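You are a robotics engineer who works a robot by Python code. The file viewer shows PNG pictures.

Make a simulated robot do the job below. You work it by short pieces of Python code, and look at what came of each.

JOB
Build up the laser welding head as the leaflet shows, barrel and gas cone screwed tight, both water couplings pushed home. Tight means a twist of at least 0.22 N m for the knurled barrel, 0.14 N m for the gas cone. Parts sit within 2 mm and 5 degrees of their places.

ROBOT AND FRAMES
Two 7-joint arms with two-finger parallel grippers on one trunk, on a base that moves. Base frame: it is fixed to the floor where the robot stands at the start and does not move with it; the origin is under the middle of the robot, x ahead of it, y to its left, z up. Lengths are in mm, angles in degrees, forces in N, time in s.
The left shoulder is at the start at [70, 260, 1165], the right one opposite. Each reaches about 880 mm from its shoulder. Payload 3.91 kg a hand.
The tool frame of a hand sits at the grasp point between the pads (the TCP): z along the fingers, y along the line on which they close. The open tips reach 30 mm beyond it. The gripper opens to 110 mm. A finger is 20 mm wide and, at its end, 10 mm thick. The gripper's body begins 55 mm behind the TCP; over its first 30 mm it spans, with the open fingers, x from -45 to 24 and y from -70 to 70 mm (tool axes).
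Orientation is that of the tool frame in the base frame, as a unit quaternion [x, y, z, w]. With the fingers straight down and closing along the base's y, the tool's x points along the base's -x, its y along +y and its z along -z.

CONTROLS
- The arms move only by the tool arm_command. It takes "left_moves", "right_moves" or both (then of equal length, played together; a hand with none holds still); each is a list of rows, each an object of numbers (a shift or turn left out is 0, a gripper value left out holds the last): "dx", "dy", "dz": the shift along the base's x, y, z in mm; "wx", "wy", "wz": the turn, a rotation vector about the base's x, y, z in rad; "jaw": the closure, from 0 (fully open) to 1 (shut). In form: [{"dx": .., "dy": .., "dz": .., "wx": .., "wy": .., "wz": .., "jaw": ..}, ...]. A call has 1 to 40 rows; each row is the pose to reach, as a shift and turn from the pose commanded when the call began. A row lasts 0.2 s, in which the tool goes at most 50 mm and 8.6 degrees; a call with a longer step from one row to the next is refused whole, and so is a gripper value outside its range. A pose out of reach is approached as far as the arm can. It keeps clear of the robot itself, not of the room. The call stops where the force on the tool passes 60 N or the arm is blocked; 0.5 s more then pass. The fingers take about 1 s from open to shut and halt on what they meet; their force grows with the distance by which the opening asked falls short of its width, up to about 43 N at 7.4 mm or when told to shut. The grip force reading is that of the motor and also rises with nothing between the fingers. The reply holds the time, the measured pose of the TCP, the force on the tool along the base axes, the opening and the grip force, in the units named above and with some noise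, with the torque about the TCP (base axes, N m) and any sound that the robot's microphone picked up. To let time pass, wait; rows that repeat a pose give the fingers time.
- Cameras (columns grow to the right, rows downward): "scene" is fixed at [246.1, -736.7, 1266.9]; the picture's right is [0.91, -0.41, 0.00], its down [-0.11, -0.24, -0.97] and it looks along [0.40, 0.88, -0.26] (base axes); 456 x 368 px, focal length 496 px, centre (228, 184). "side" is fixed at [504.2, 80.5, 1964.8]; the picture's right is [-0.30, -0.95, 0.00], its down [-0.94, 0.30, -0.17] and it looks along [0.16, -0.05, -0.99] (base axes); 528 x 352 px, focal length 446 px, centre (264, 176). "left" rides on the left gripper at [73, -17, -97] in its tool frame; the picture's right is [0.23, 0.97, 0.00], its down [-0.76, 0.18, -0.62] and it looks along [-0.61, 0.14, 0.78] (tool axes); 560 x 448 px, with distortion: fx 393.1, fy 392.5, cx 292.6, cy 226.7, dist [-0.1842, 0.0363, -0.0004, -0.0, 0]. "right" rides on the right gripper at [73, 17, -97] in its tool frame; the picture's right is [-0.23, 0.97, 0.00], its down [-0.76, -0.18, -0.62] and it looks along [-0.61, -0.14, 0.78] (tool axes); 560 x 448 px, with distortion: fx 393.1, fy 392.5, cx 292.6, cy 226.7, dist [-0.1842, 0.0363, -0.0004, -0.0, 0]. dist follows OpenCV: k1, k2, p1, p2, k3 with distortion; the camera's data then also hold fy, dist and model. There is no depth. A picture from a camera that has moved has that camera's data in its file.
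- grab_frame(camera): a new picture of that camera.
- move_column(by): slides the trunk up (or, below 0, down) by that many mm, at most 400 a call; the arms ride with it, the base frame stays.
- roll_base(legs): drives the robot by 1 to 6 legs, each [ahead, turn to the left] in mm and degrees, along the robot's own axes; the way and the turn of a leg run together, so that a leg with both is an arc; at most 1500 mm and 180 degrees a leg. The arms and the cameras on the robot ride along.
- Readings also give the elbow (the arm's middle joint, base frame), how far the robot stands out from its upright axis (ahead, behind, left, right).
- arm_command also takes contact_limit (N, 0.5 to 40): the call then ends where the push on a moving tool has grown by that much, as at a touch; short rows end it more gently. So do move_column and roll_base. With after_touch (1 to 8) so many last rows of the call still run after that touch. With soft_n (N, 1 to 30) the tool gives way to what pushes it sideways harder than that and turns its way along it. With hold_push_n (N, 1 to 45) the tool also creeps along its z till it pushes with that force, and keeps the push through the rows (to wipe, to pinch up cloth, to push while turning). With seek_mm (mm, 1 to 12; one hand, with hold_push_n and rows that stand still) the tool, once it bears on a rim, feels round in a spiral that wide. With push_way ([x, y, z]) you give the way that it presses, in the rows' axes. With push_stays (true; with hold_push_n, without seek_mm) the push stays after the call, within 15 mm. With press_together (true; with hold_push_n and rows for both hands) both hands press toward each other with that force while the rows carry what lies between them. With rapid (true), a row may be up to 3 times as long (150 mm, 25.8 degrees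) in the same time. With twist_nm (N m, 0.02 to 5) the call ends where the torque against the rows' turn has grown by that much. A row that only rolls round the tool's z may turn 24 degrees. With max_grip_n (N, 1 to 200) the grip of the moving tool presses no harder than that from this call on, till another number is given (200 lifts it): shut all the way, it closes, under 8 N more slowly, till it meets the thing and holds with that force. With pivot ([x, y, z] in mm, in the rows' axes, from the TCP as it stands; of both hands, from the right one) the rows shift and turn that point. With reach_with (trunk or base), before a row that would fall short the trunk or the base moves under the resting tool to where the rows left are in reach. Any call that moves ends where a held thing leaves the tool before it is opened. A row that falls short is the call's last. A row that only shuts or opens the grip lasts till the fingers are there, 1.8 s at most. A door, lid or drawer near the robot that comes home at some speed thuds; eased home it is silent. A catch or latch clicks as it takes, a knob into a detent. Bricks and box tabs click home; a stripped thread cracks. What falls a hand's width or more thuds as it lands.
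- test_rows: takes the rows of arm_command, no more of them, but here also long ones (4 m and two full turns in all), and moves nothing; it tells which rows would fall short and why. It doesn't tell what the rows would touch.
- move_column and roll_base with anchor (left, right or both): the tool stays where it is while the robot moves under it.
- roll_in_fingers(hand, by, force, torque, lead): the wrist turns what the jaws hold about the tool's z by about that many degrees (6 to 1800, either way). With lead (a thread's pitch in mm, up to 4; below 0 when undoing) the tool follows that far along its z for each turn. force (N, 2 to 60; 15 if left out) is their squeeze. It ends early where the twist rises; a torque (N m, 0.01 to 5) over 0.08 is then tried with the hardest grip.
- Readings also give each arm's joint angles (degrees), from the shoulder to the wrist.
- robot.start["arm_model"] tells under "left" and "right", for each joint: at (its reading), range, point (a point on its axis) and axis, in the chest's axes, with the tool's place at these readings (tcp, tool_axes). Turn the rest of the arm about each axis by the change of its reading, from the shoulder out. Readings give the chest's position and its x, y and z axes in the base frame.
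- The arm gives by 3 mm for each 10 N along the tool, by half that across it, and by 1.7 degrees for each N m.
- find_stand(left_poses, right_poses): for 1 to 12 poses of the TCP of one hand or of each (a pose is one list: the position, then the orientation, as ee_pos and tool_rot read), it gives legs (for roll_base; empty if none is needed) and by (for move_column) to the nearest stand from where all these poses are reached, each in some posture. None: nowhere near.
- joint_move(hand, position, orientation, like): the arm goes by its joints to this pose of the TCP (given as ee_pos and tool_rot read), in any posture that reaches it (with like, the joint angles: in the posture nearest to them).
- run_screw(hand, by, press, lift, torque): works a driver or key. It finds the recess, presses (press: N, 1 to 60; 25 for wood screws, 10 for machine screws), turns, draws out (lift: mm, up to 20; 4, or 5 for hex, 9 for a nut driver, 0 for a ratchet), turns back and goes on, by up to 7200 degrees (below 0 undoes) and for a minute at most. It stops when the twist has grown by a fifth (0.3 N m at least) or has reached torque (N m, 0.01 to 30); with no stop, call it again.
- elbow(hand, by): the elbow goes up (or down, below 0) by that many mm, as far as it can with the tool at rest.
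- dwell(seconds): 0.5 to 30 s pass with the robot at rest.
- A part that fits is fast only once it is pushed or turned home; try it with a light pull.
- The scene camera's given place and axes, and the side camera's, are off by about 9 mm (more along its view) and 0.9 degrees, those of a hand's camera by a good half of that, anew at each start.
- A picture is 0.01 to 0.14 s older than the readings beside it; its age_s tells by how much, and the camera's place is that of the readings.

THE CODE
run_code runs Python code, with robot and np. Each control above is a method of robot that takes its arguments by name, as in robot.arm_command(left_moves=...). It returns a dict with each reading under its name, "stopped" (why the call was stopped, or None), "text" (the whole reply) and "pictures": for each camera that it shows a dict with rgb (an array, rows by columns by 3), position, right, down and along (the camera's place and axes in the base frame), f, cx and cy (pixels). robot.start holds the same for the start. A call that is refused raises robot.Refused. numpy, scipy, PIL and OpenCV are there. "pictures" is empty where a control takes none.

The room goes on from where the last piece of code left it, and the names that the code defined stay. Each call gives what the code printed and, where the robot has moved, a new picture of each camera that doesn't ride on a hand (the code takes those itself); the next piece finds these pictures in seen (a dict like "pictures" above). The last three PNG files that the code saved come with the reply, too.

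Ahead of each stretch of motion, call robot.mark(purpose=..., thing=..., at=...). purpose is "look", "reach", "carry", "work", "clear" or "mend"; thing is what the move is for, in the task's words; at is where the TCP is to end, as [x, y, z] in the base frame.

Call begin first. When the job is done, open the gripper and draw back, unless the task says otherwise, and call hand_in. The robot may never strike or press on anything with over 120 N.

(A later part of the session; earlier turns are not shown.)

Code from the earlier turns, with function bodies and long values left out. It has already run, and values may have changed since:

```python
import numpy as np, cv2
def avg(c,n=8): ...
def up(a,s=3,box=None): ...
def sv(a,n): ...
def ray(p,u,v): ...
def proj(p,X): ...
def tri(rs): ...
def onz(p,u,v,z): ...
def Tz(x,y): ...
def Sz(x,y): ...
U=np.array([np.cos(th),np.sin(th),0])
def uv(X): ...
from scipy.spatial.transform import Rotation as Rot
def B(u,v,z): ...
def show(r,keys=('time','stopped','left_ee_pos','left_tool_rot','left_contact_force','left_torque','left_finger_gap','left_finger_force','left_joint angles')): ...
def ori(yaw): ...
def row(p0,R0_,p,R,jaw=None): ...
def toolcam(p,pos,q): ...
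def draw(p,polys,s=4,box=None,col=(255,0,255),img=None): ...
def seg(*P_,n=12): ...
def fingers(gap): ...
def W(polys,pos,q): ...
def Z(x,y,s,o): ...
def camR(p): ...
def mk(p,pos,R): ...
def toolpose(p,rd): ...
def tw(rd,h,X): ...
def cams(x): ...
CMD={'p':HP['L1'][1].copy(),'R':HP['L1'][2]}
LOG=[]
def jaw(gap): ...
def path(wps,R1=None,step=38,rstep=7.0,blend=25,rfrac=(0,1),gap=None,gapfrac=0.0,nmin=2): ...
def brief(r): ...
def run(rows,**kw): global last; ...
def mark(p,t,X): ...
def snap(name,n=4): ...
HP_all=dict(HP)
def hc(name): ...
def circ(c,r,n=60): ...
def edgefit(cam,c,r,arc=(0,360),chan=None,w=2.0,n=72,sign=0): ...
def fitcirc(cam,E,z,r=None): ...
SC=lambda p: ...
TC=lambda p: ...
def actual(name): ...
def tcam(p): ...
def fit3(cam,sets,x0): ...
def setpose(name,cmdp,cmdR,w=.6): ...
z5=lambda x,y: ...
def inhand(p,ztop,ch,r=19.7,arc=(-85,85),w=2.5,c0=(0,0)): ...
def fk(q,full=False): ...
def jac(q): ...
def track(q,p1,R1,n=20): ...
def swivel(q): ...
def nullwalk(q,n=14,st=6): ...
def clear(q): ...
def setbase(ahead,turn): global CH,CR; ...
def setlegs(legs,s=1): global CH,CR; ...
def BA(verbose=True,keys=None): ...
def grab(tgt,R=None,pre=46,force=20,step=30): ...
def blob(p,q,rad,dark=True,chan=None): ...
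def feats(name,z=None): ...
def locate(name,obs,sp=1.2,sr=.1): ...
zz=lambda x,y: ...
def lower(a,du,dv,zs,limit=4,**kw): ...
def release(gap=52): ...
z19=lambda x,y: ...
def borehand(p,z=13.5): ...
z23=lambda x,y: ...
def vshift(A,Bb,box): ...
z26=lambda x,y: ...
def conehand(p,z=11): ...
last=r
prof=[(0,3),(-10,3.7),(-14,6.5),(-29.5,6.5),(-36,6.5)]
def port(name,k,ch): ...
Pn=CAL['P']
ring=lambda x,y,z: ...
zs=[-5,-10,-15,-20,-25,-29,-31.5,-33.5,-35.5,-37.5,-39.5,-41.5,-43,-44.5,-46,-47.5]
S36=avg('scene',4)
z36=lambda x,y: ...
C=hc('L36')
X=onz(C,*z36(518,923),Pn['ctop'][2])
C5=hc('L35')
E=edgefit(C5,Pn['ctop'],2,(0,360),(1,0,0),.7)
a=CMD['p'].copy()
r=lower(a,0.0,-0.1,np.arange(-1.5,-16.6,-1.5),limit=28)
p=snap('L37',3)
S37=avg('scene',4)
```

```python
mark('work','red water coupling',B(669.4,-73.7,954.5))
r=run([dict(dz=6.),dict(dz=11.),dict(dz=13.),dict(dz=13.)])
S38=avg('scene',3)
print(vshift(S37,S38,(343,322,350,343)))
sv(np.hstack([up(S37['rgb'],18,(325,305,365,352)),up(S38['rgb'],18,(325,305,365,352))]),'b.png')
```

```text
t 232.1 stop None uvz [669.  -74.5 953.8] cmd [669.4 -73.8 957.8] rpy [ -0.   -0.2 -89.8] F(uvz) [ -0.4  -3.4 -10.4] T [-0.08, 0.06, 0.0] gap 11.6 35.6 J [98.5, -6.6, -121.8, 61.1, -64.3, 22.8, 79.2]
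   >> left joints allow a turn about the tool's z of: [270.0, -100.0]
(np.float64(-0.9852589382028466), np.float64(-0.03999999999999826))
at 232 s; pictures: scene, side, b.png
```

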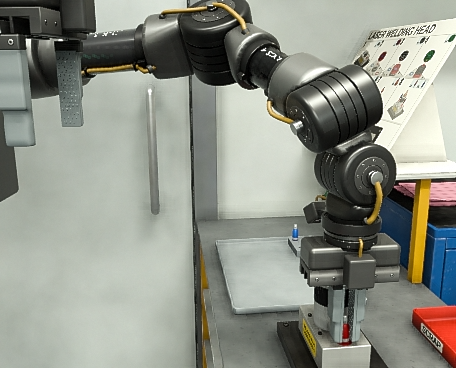

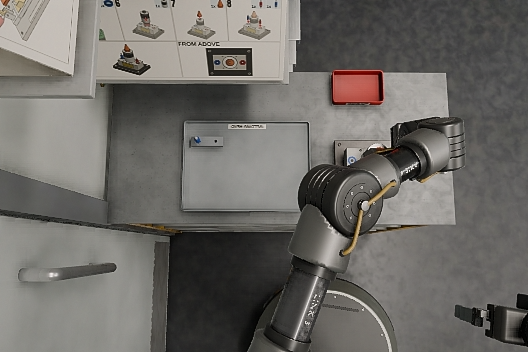

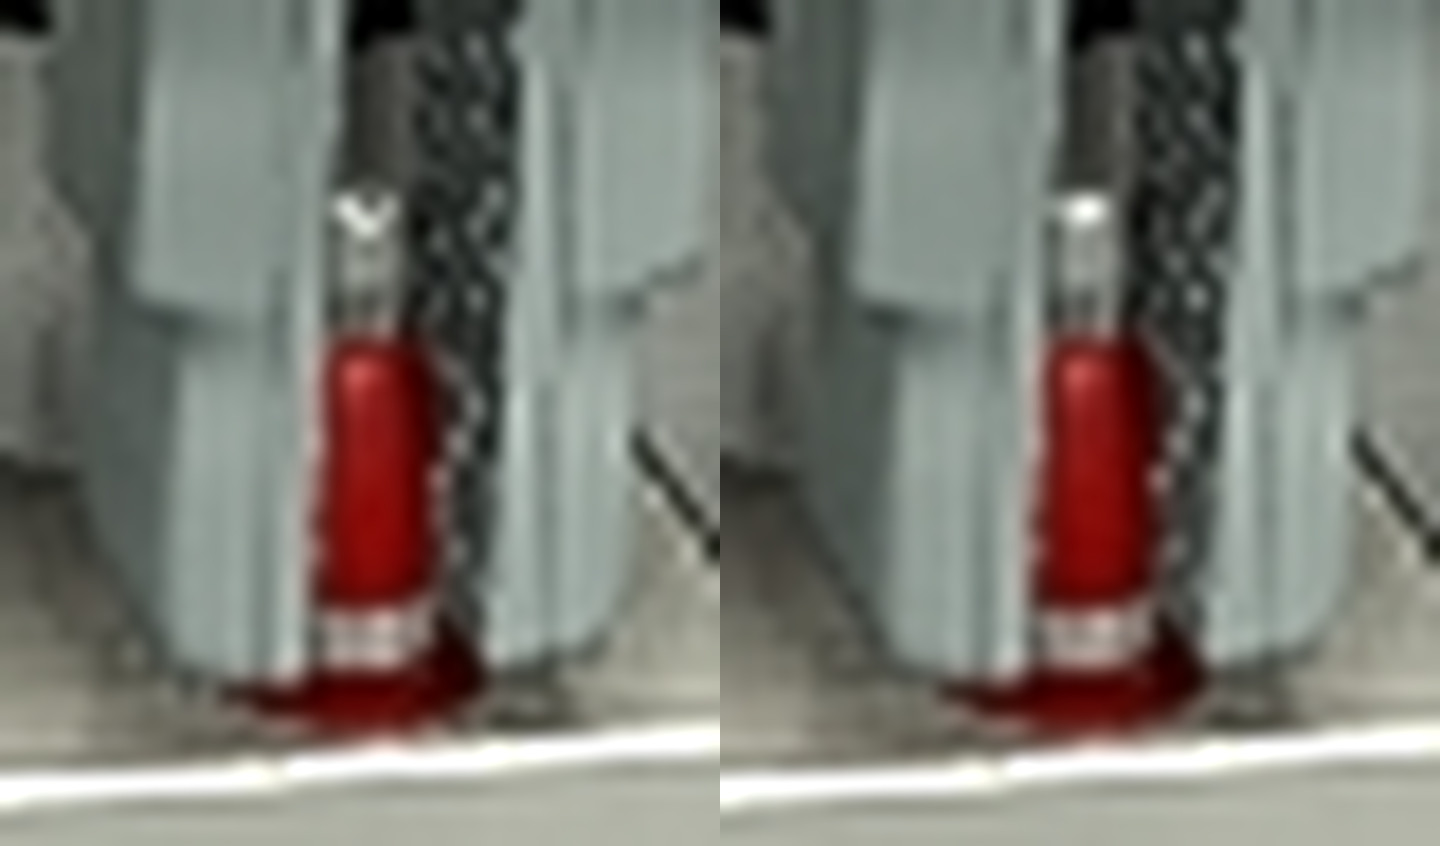

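```python
CH=np.array([62.5,-30.6,1255.5]); CR=Rot.from_euler('z',-25.95,degrees=True)
RL=Rot.from_rotvec(U*np.radians(-14))*ori(-90); zt=RL.apply([0,0,1]); print(uv(zt))
Kb=Pn['cblue']; Gb=np.r_[Kb[:2],892.3]-22*zt; print(uv(Gb))
q=np.array(last['left_joint angles'])
for X,R_ in((B(669,-73,1085),ori(-90)),(B(690,150,1075),ori(-90)),(B(720,380,1000),RL),(Gb+[0,0,48],RL),(Gb,RL),(Gb+[0,0,70],RL),(B(669,22,1050),RL),(B(669,22,953),RL)):
    q=track(q,X,R_,10); print(uv(X).round(),round(swivel(q)),q.round(),*clear(q),'wrist',uv(fk(q,True)[2][5]).round())
CMD['p']=B(669.4,-73.3,958.5); CMD['R']=ori(-90)
rows=path([B(669.4,-74,1098),B(685,130,1080),B(719,385,1005),Gb+[0,0,48]],RL,blend=30,step=44,rfrac=(.35,.9))
print(len(rows),robot.test_rows(left_moves=rows)['text'])
print([uv(CMD['p']+[e['dx'],e['dy'],e['dz']]).round().tolist() for e in rows[:10]])
```

```text
[ 4.05405204e-17 -2.41921896e-01 -9.70295726e-01]
[723.20969454 398.33720739 913.64650598]
[ 669.  -73. 1085.] 55 [ 112.   -6. -118.   63.  -72.   33.   77.] [ 514.  118. 1381.] wall 502 handle 394 upper 322 wrist [ 669.  -73. 1275.]
[ 690.  150. 1075.] 44 [ 115.   24. -122.   85.  -71.   24.   67.] [ 521.  317. 1392.] wall 303 handle 306 upper 160 wrist [ 690.  150. 1265.]
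[ 720.  380. 1000.] 46 [ 109.   47. -133.   68.  -59.   34.   33.] [ 478.  456. 1325.] wall 164 handle 172 upper 93 wrist [ 720.  426. 1184.]
[723. 398. 962.] 50 [ 104.   47. -134.   63.  -55.   35.   31.] [ 484.  454. 1301.] wall 166 handle 160 upper 118 wrist [ 723.  444. 1146.]
[723. 398. 914.] 52 [  97.   46. -133.   61.  -51.   34.   31.] [ 491.  448. 1270.] wall 172 handle 151 upper 153 wrist [ 723.  444. 1098.]
[723. 398. 984.] 49 [ 107.   47. -134.   64.  -58.   36.   30.] [ 481.  455. 1314.] wall 165 handle 166 upper 101 wrist [ 723.  444. 1168.]
[ 669.   22. 1050.] 34 [ 107.   20. -112.   88.  -61.   20.   80.] [ 540.  285. 1354.] wall 335 handle 315 upper 189 wrist [ 669.   68. 1234.]
[669.  22. 953.] 35 [  98.   19. -115.   85.  -54.   13.   77.] [ 552.  278. 1292.] wall 342 handle 307 upper 217 wrist [ 669.   68. 1137.]
19 every row is in reach
[[669.0, -73.0, 977.0], [669.0, -74.0, 1000.0], [669.0, -74.0, 1028.0], [669.0, -74.0, 1060.0], [670.0, -64.0, 1092.0], [673.0, -27.0, 1094.0], [676.0, 13.0, 1090.0], [679.0, 55.0, 1087.0], [682.0, 97.0, 1083.0], [686.0, 140.0, 1077.0]]
at 232 s; pictures: scene, side
```

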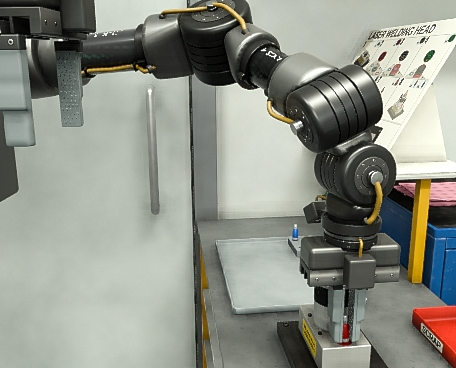

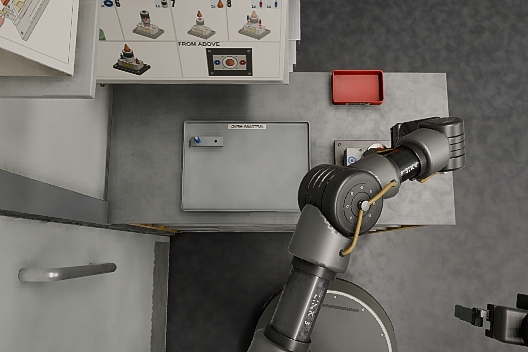

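```python
mark('clear','red water coupling',B(669.4,-74,1090))
r=run(release(28))
rows=path([B(669.4,-74,1098),B(680,70,1080),B(719,380,985),Gb+[0,0,48]],RL,blend=30,step=44,rfrac=(.35,.9))
mark('reach','blue water coupling',Gb)
r=run(rows); print(uv(np.array(r['left_elbow'])))
p=snap('L39',4); S39=avg('scene',4)
setpose('L39',LOG[-1][0],LOG[-1][1],.5); C=hc('L39')
q=proj(C,Kb)[0]; bx=(int(q[0])-40,int(q[1])-70,int(q[0])+40,int(q[1])+30); print(bx)
sv(np.hstack([draw(C,[circ(Kb+[0,0,z],r_) for z,r_ in prof],9,bx),up(p['rgb'],9,bx)]),'a.png')
sv(up(S39['rgb'],9,(295,225,395,368)),'b.png'); print(uv(HP_all['L39'][1]))
```

```text
t 233.6 stop None uvz [669.  -74.6 953.8] cmd [669.4 -73.3 958.5] rpy [  0.1  -0.2 -89.8] F(uvz) [ 0.2 -0.4  1. ] T [-0.01, 0.01, 0.0] gap 28.5 0.0 J [98.4, -6.8, -121.9, 60.7, -64.3, 22.6, 79.2]
   >> left joints allow a turn about the tool's z of: [270.0, -100.0]
t 237.9 stop None uvz [722.9 398.4 961.3] cmd [723.2 398.3 961.6] rpy [ -4.6 -13.3 -89.7] F(uvz) [-0.3  0.1  0.1] T [-0.01, 0.03, -0.02] gap 28.5 0.0 J [100.5, 47.2, -126.5, 60.5, -61.4, 33.0, 26.2]
   >> left joints allow a turn about the tool's z of: [210.0, -160.0]
[ 487.25478048  453.58605457 1287.5       ]
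L39 pose [723.  398.  961.4] cam-derived [723.1 397.5 961.5]
(230, 63, 310, 163)
[723.12543703 398.14702664 961.51873474]
at 238 s; pictures: scene, side, a.png, b.png
```

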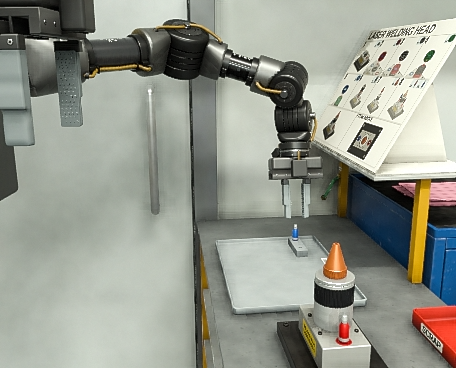

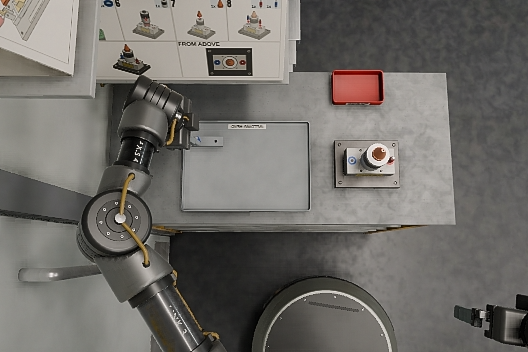

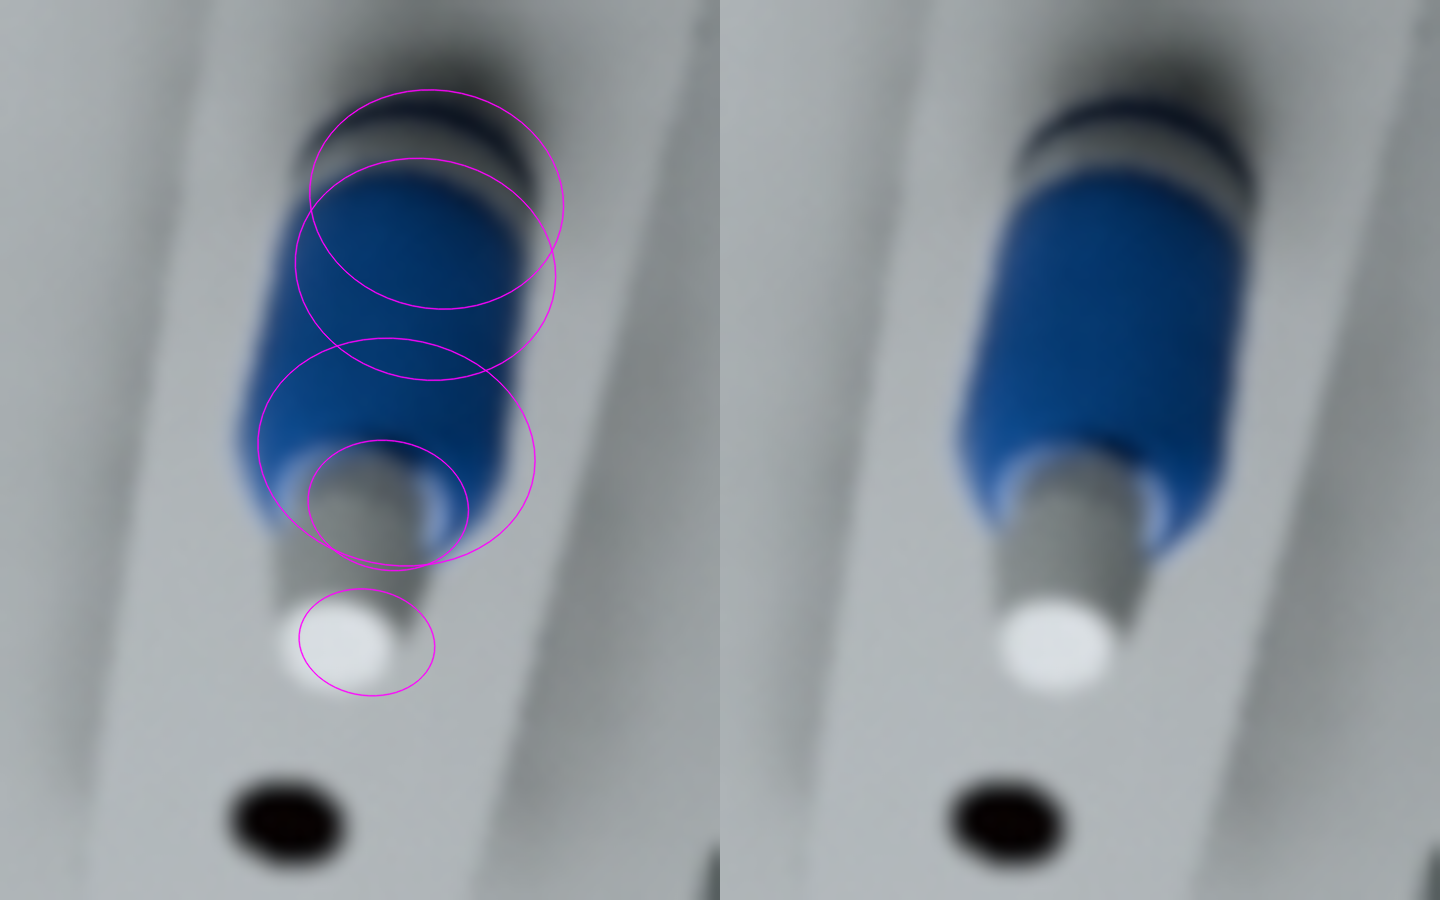

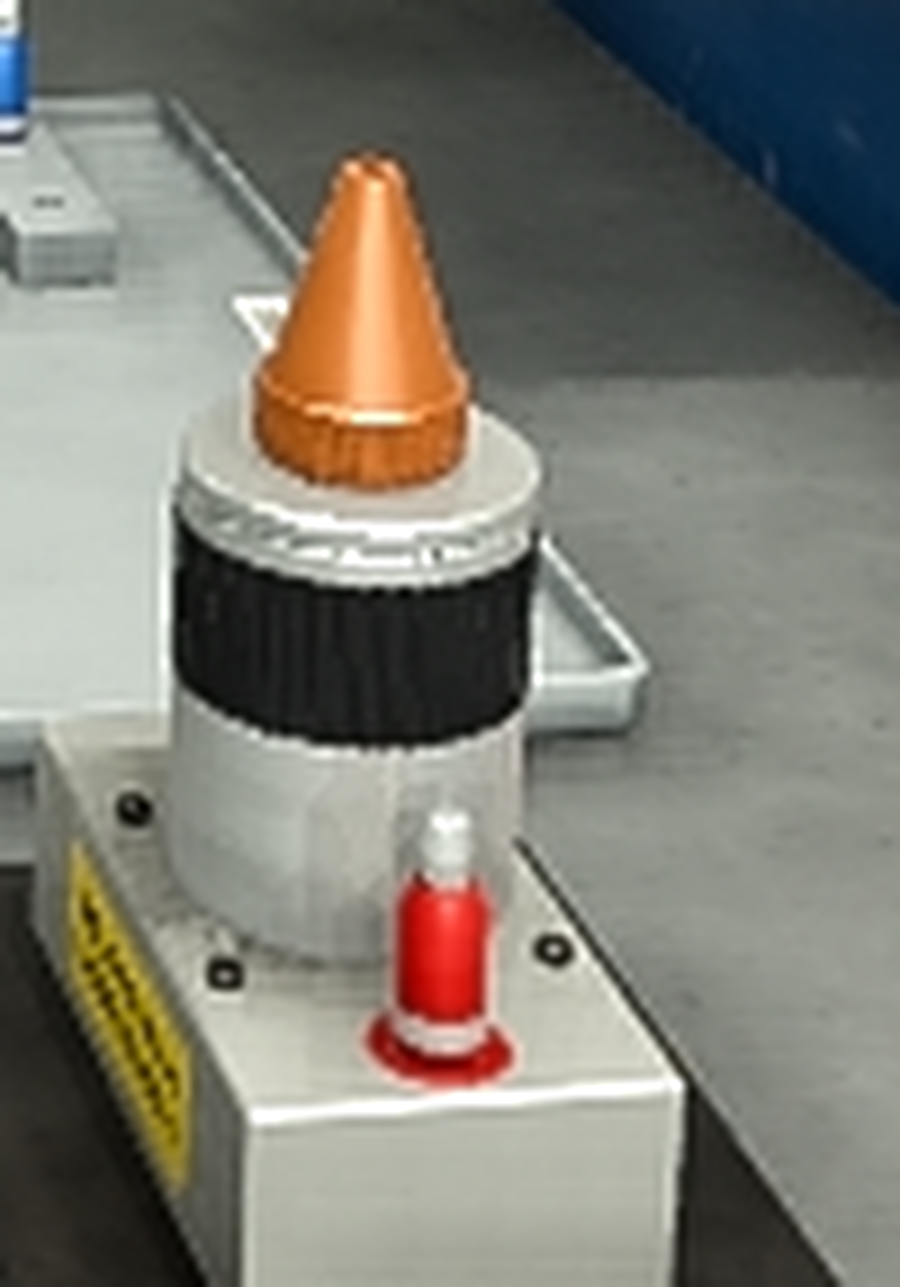

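```python
seen_=onz(C,*Z(336,646,9,bx[:2]),Kb[2]); print(uv(seen_),uv(Kb))
tgt=CMD['p']+(np.r_[seen_[:2],892.3]-22*zt-HP_all['L39'][1]); print(uv(tgt))
r=grab(tgt,RL,force=35,step=25)
assert 9<r['left_finger_gap']<14 and not r['stopped']
p=snap('L40',3); setpose('L40',LOG[-1][0],LOG[-1][1],.6); C=hc('L40')
q=proj(C,seen_)[0]; bx=(int(q[0])-40,int(q[1])-105,int(q[0])+45,int(q[1])+25); print(bx,uv(HP_all['L40'][1]))
sv(np.hstack([draw(C,[circ(seen_+[0,0,z],r_) for z,r_ in prof],8,bx),up(p['rgb'],8,bx)]),'c.png')
BP=Pn['blueport']; Hb=np.r_[BP[:2],932.3]-22*zt
mark('carry','blue water coupling',Hb)
rows=path([np.r_[CMD['p'][:2],975],B(680,110,1025),Hb+[0,0,62],Hb+[0,0,27]],RL,blend=35,step=42)
print(len(rows),robot.test_rows(left_moves=rows)['text'])
r=run(rows)
p=snap('L41',4); S41=avg('scene',4)
setpose('L41',LOG[-1][0],LOG[-1][1],.5)
sv(up(p['rgb'],4,(130,0,430,290)),'a.png'); sv(up(S41['rgb'],9,(285,185,385,350)),'b.png')
```

```text
[721.934642   392.48883269 913.09508272] [723.20969454 393.01492569 913.09508272]
[722.0188995  398.00129514 913.77427721]
t 239.8 stop None uvz [723.  396.7 913.6] cmd [722.  398.  913.8] rpy [ -4.  -13.1 -89.5] F(uvz) [ 0.3 -0.   0. ] T [0.01, -0.01, 0.01] gap 11.4 36.1 J [94.1, 46.9, -124.6, 59.1, -56.8, 30.4, 27.1]
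   >> left joints allow a turn about the tool's z of: [210.0, -160.0]
L40 pose [722.6 397.1 913.8] cam-derived [722.1 397.5 913.9]
(214, 124, 299, 254) [722.23283242 397.64079507 913.76560035]
14 every row is in reach
t 243.2 stop None uvz [668.9  21.2 980.2] cmd [668.9  21.7 980.6] rpy [ -4.2 -13.4 -89.2] F(uvz) [-0.2 -0.1 -0.4] T [-0.01, -0.01, -0.01] gap 11.4 35.1 J [97.1, 20.2, -107.8, 85.0, -61.4, 11.6, 75.9]
   >> left joints allow a turn about the tool's z of: [260.0, -100.0]
L41 pose [669.5  20.9 980.3] cam-derived [670.2  20.7 980.4]
at 243 s; pictures: scene, side, c.png, a.png, b.png
```

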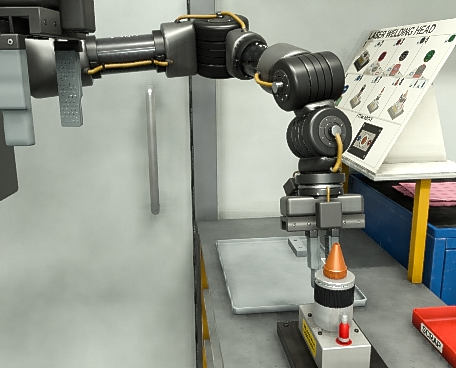

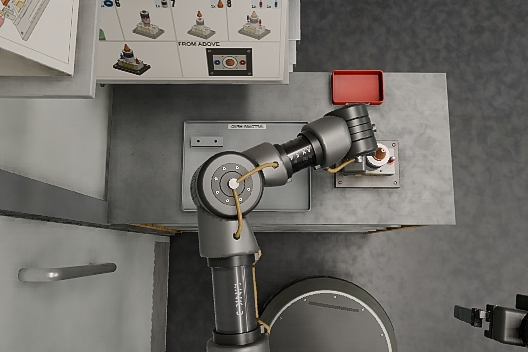

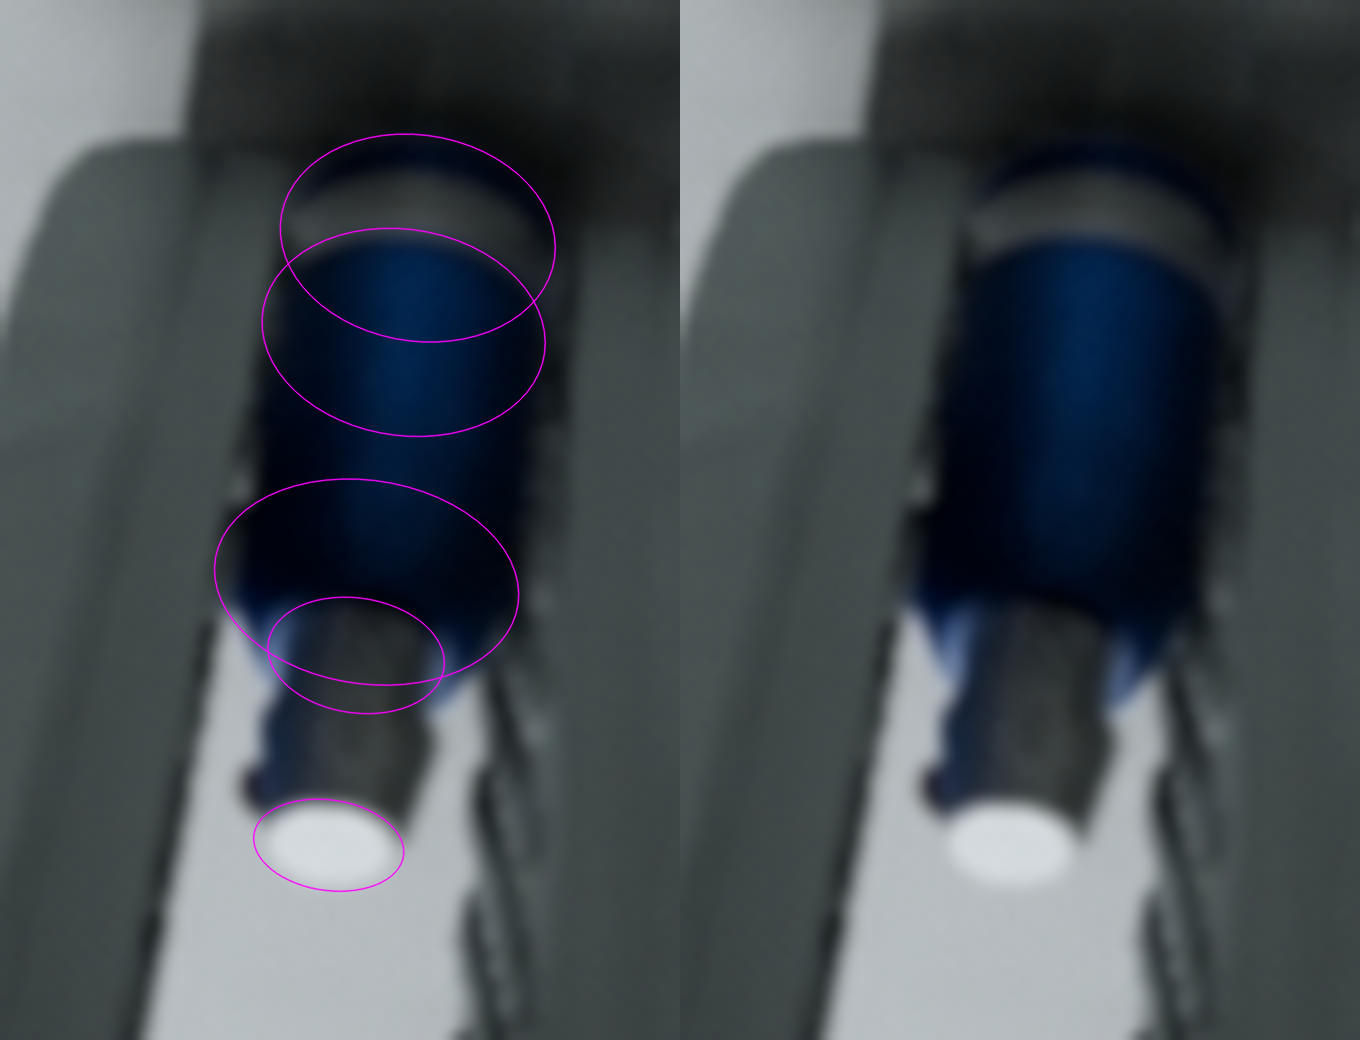

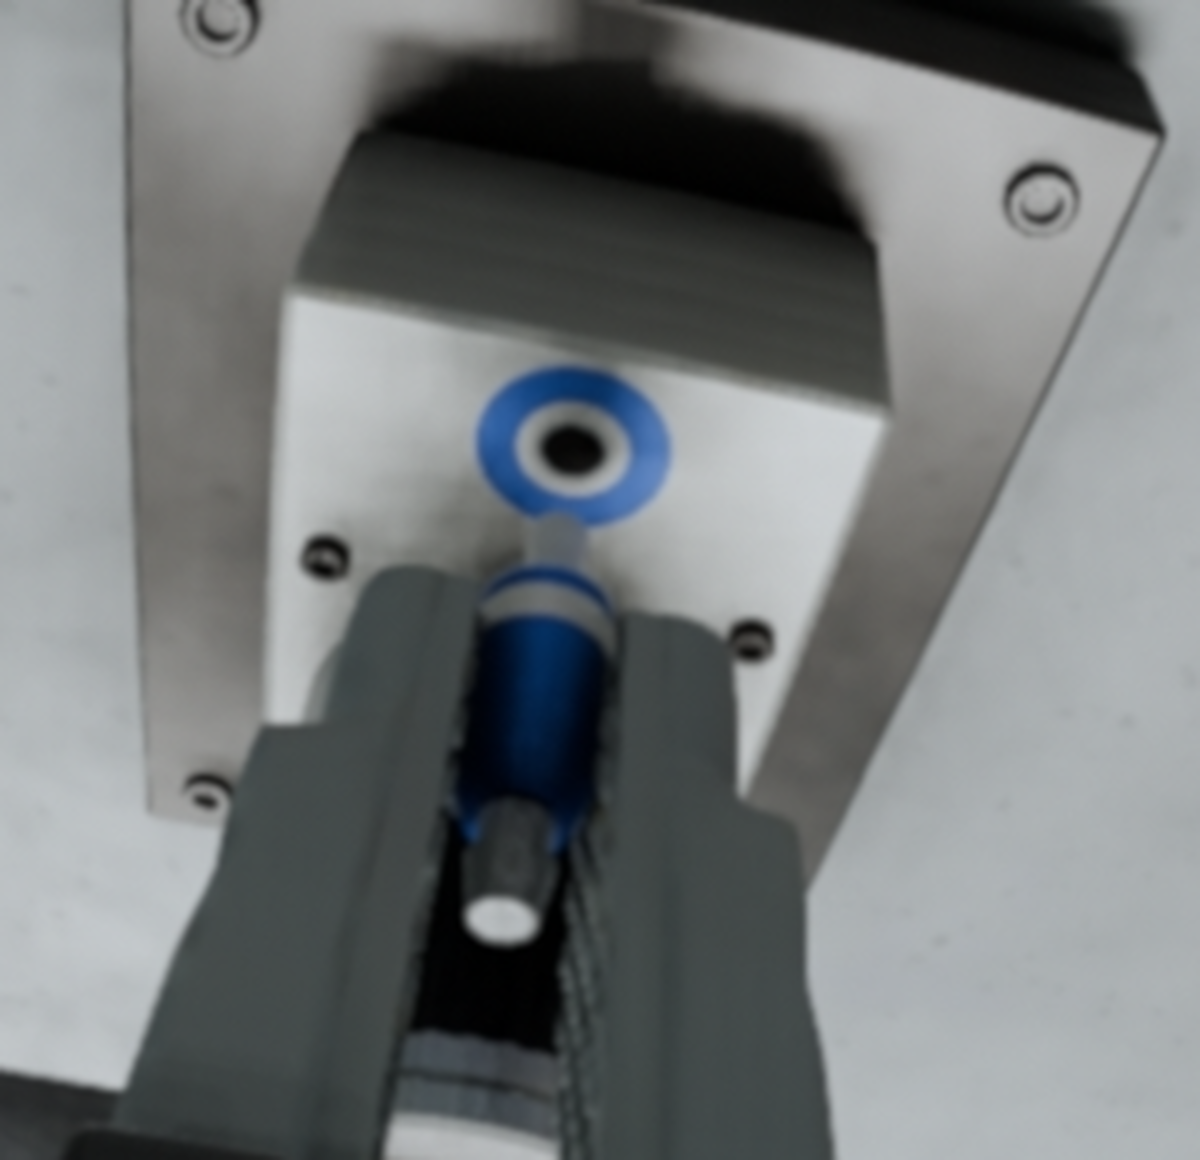

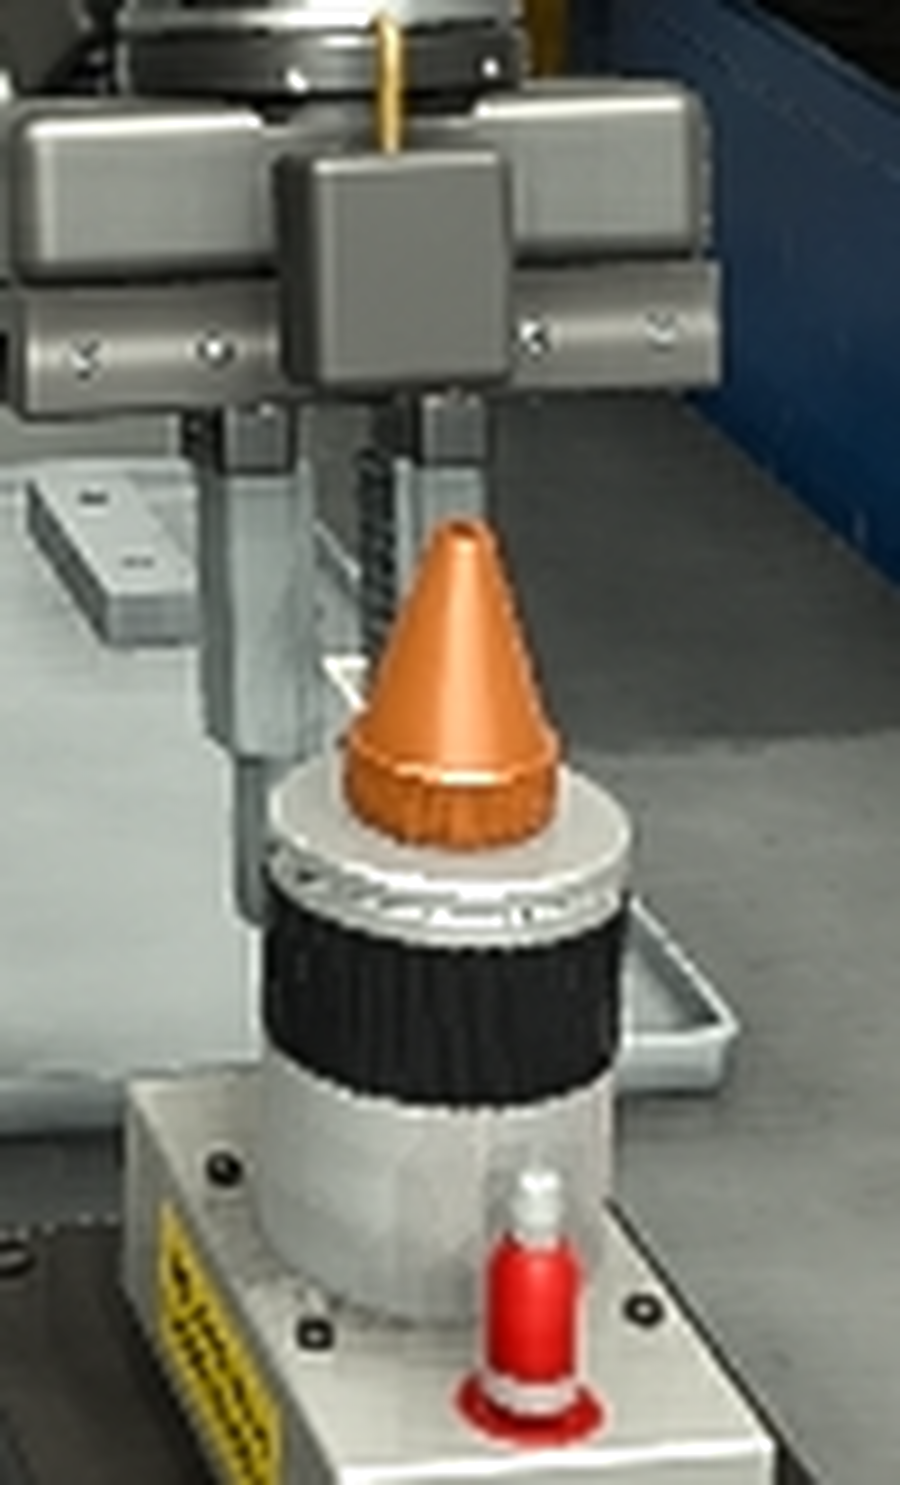

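```python
qp=port('L41','blueport',(1,0,-1))
a,Ra=locate('L41',[('blueport',qp,.2),('sA',z23(326,557),.5),('sD',z23(750,640),.5),('ps4',z23(220,20),.7),('ps2',z23(1041,200),.7),('ps1',z23(207,797),1),('bc3',z23(288,287),1.5),('bc4',z23(890,417),1.5)])
a40,R40=actual('L40')
carry=lambda X: a+(Ra*R40.inv()).apply(X-a40)
top=carry(seen_); stem=carry(seen_-[0,0,48]); print('top',uv(top).round(2),'stem',uv(stem).round(2),'port',uv(Pn['blueport']).round(2))
C=hc('L41'); print('top seen',uv(onz(C,*z23(502,919),top[2])).round(2))
cs=[circ(carry(seen_+[0,0,z]),r_) for z,r_ in prof+[(-47,2.9)]]+[circ(Pn['blueport'],3.3)]
bx=(230,85,310,245)
sv(np.hstack([draw(C,cs,8,bx),up(p['rgb'],8,bx)]),'a.png')
```

```text
L41 located [668.96  21.47 980.03] rot [-0.02  0.    0.04] res [[-0.1, -0.1], [-0.0, 0.6], [0.2, 0.9], [0.8, 0.0], [-0.8, -0.5], [0.7, -0.3], [0.9, -0.8], [0.9, -2.4]]
top [668.67  16.32 979.38] stem [668.63  16.14 931.38] port [668.91  16.33 916.98]
top seen [668.85  16.31 979.38]
at 243 s; pictures: a.png
```

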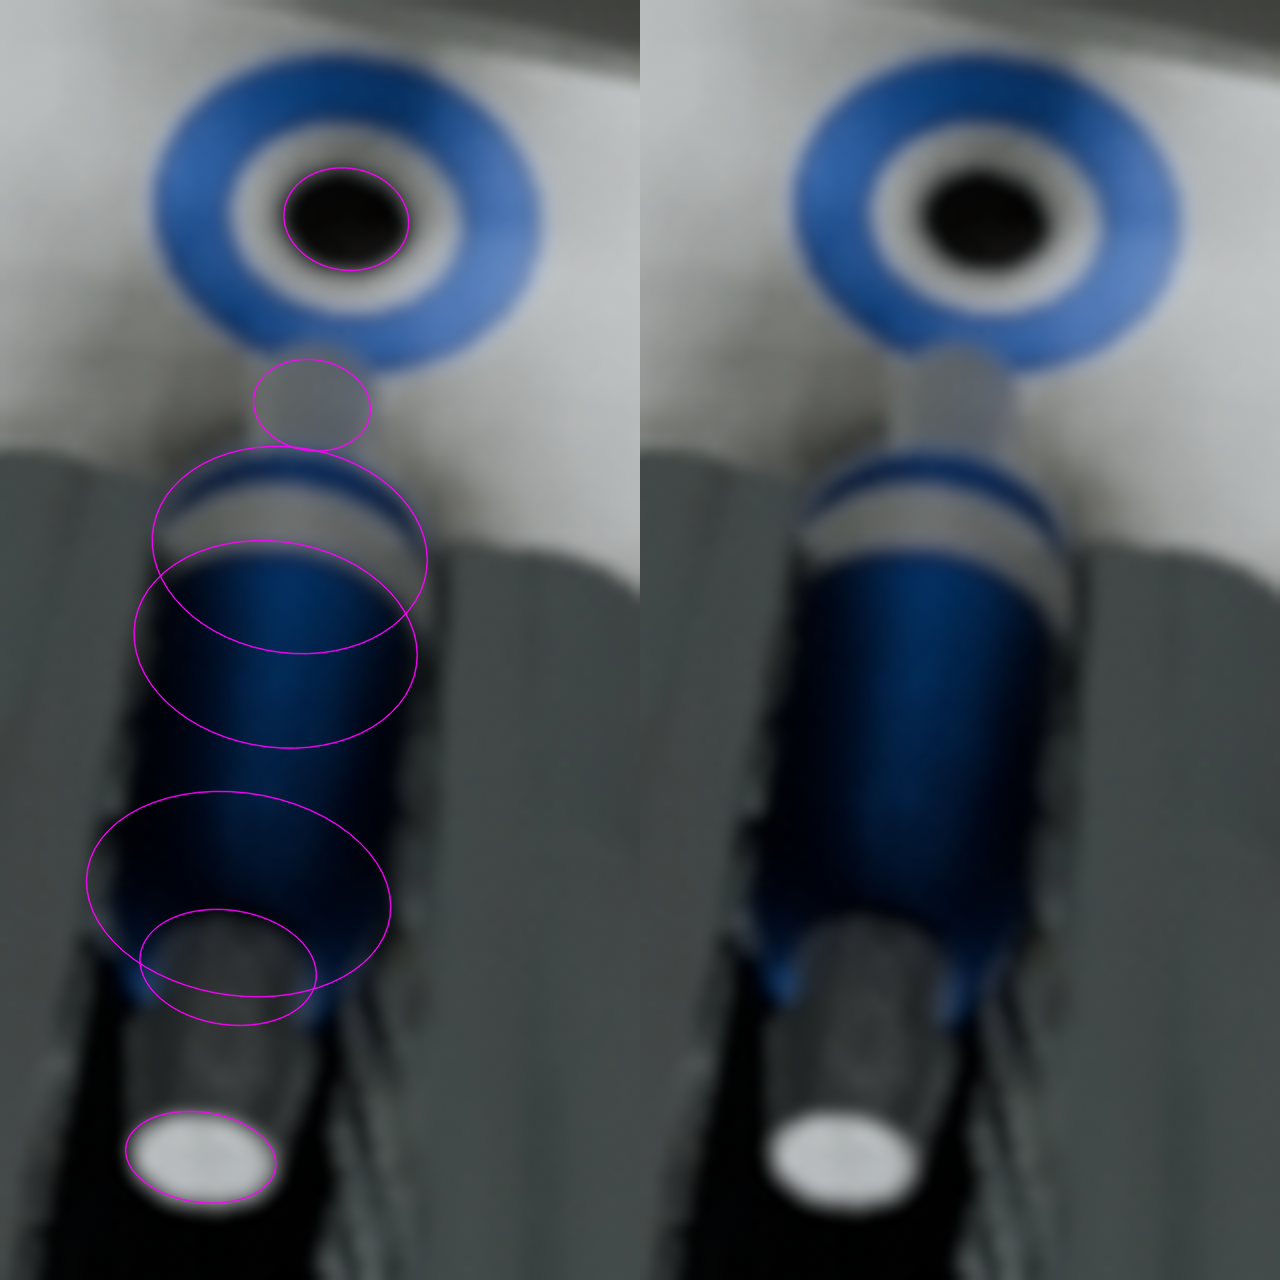

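```python
r=lower(a,0.15,0.1,[-5,-9.5,-12.5,-14.5,-16.5,-18.5,-20.5,-22,-23.5],limit=5)
z=r['left_ee_pos'][2]; print('went down',a[2]-z)
if a[2]-z>17.5:
    mark('work','blue water coupling',np.r_[CMD['p'][:2],a[2]-26.4])
    depth=(z-(a[2]-26.4))+10
    r=lower(CMD['p'].copy(),0,0,np.linspace(-1.5,-depth,11),limit=28)
p=snap('L42',3); S42=avg('scene',3)
sv(up(p['rgb'],4,(130,40,430,300)),'a.png'); sv(up(S42['rgb'],9,(285,185,385,350)),'b.png')
```

```text
t 245.6 stop stopped in row 9 (left hand): the force on the tool changed by as much as was asked; the commanded pose now lies on the row's line, as far along as the tool got uvz [669.8  19.4 959.6] cmd [669.8  19.4 959.6] rpy [ -4.4 -13.4 -89.3] F(uvz) [-0.9 -0.8 -2.9] T [-0.04, 0.01, 0.01] gap 11.4 35.6 J [94.9, 19.9, -108.2, 83.9, -60.3, 10.2, 74.9]
   >> left joints allow a turn about the tool's z of: [260.0, -100.0]
   >> stopped in row 9 (left hand): the force on the tool changed by as much as was asked; the commanded pose now lies on the row's line, as far along as the tool got
went down 20.43340218604908
t 248.1 stop None uvz [668.6  19.4 952.2] cmd [669.1  21.6 943.6] rpy [ -4.3 -13.9 -89.3] F(uvz) [-1.6 -1.3 13.3] T [-0.01, 0.12, -0.04] gap 11.4 34.7 J [93.9, 20.0, -108.3, 83.3, -59.6, 9.7, 74.1]
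   >> left joints allow a turn about the tool's z of: [260.0, -110.0]
   >> heard: snap
L42 pose [668.9  20.5 952.7] cam-derived [669.2  21.7 953.3]
at 248 s; pictures: scene, side, a.png, b.png
```

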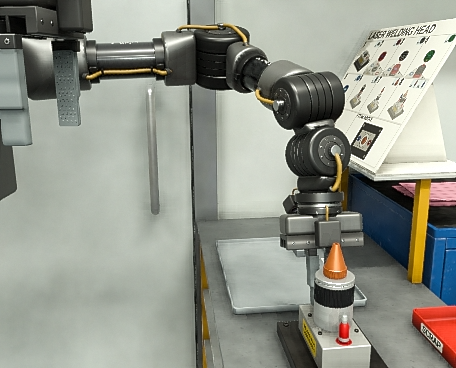

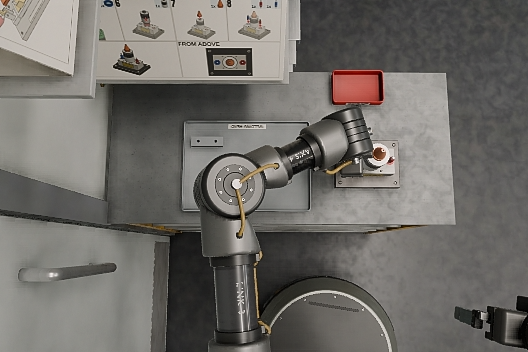

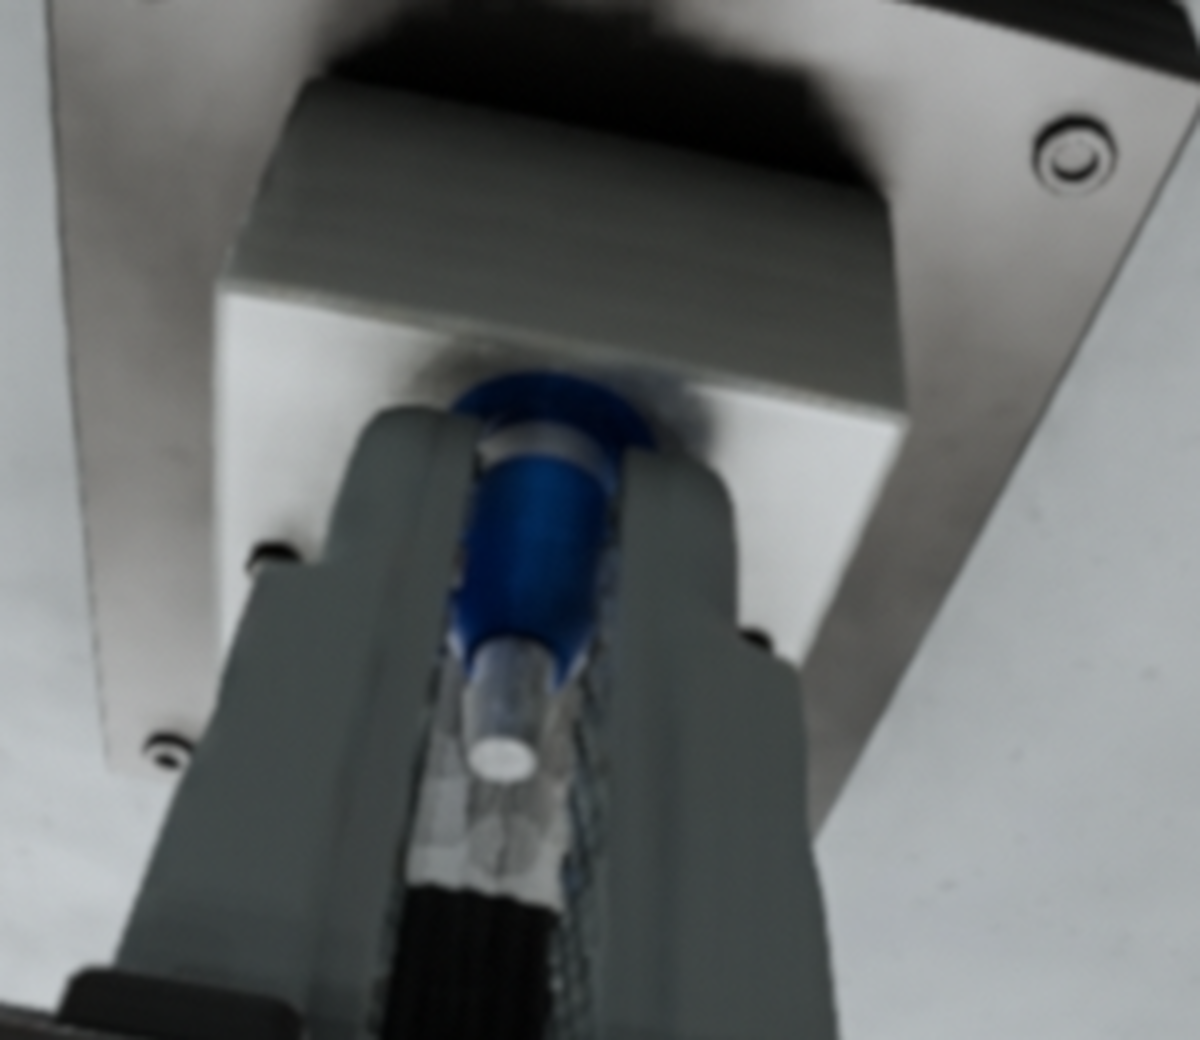

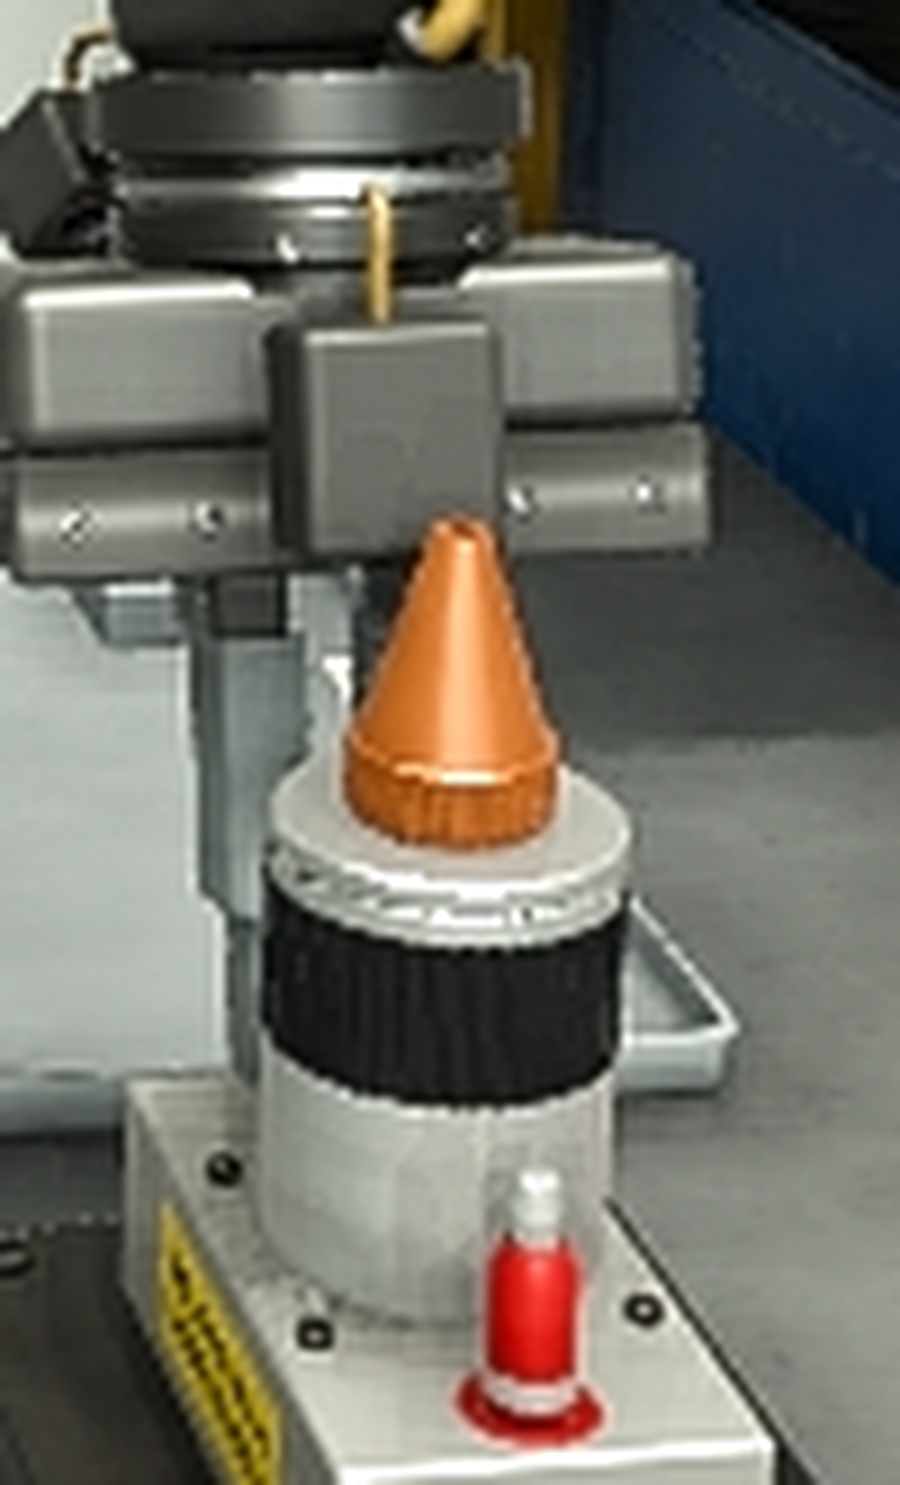

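```python
p42=p
r=run([dict(dz=6.),dict(dz=10.),dict(dz=12.),dict(dz=12.)])
p=snap('L43',2)
print('body shift px',vshift(p42,p,(190,100,360,140)))
Fz=r['left_contact_force'][2]
assert Fz<-4 and r['left_ee_pos'][2]<955.5
end=B(625,95,1100)
mark('clear','blue water coupling',end)
r=run(release(34))
CMD['p']=np.array(r['left_ee_pos']); CMD['R']=RL
rows=path([CMD['p']-70*zt,end],ori(-75),blend=30,step=36,rfrac=(.4,1),gap=70,gapfrac=.55)
print(robot.test_rows(left_moves=rows)['text'])
r=run(rows)
p=snap('L44',4); S44=avg('scene',6); T44=avg('side',4)
sv(up(p['rgb'],2),'a.png'); sv(up(S44['rgb'],8,(270,225,400,368)),'b.png'); sv(up(T44['rgb'],5,(170,60,420,220)),'c.png')
```

```text
t 249.0 stop None uvz [668.9  19.3 952.4] cmd [669.1  21.6 955.6] rpy [ -4.5 -13.4 -89.2] F(uvz) [ -0.5  -2.9 -11.2] T [-0.1, 0.12, 0.0] gap 11.4 35.7 J [94.1, 20.0, -108.1, 83.6, -60.1, 9.8, 74.4]
   >> left joints allow a turn about the tool's z of: [260.0, -100.0]
L43 pose [669.5  19.8 952.7] cam-derived [670.1  20.3 953.1]
body shift px (np.float64(-0.9992258999321644), np.float64(-0.15999999999999837))
t 250.4 stop None uvz [669.2  19.2 952.7] cmd [669.1  21.6 955.6] rpy [ -4.5 -13.6 -89.2] F(uvz) [-0.2  0.   0.5] T [0.01, 0.01, 0.01] gap 34.4 0.1 J [94.0, 19.8, -108.0, 83.1, -60.1, 10.0, 74.2]
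   >> left joints allow a turn about the tool's z of: [260.0, -100.0]
every row is in reach
t 252.2 stop None uvz [ 625.4   96.6 1103.7] cmd [ 625.   95. 1100.] rpy [  0.1  -0.2 -75. ] F(uvz) [0.4 0.7 0. ] T [-0.01, -0.01, 0.02] gap 69.3 0.1 J [118.5, 22.6, -115.3, 100.1, -71.8, 23.2, 98.9]
   >> left joints allow a turn about the tool's z of: [280.0, -70.0]
L44 pose [ 625.5   97.  1103.5] cam-derived [ 625.6   97.4 1103.2]
at 252 s; pictures: scene, side, a.png, b.png, c.png
```

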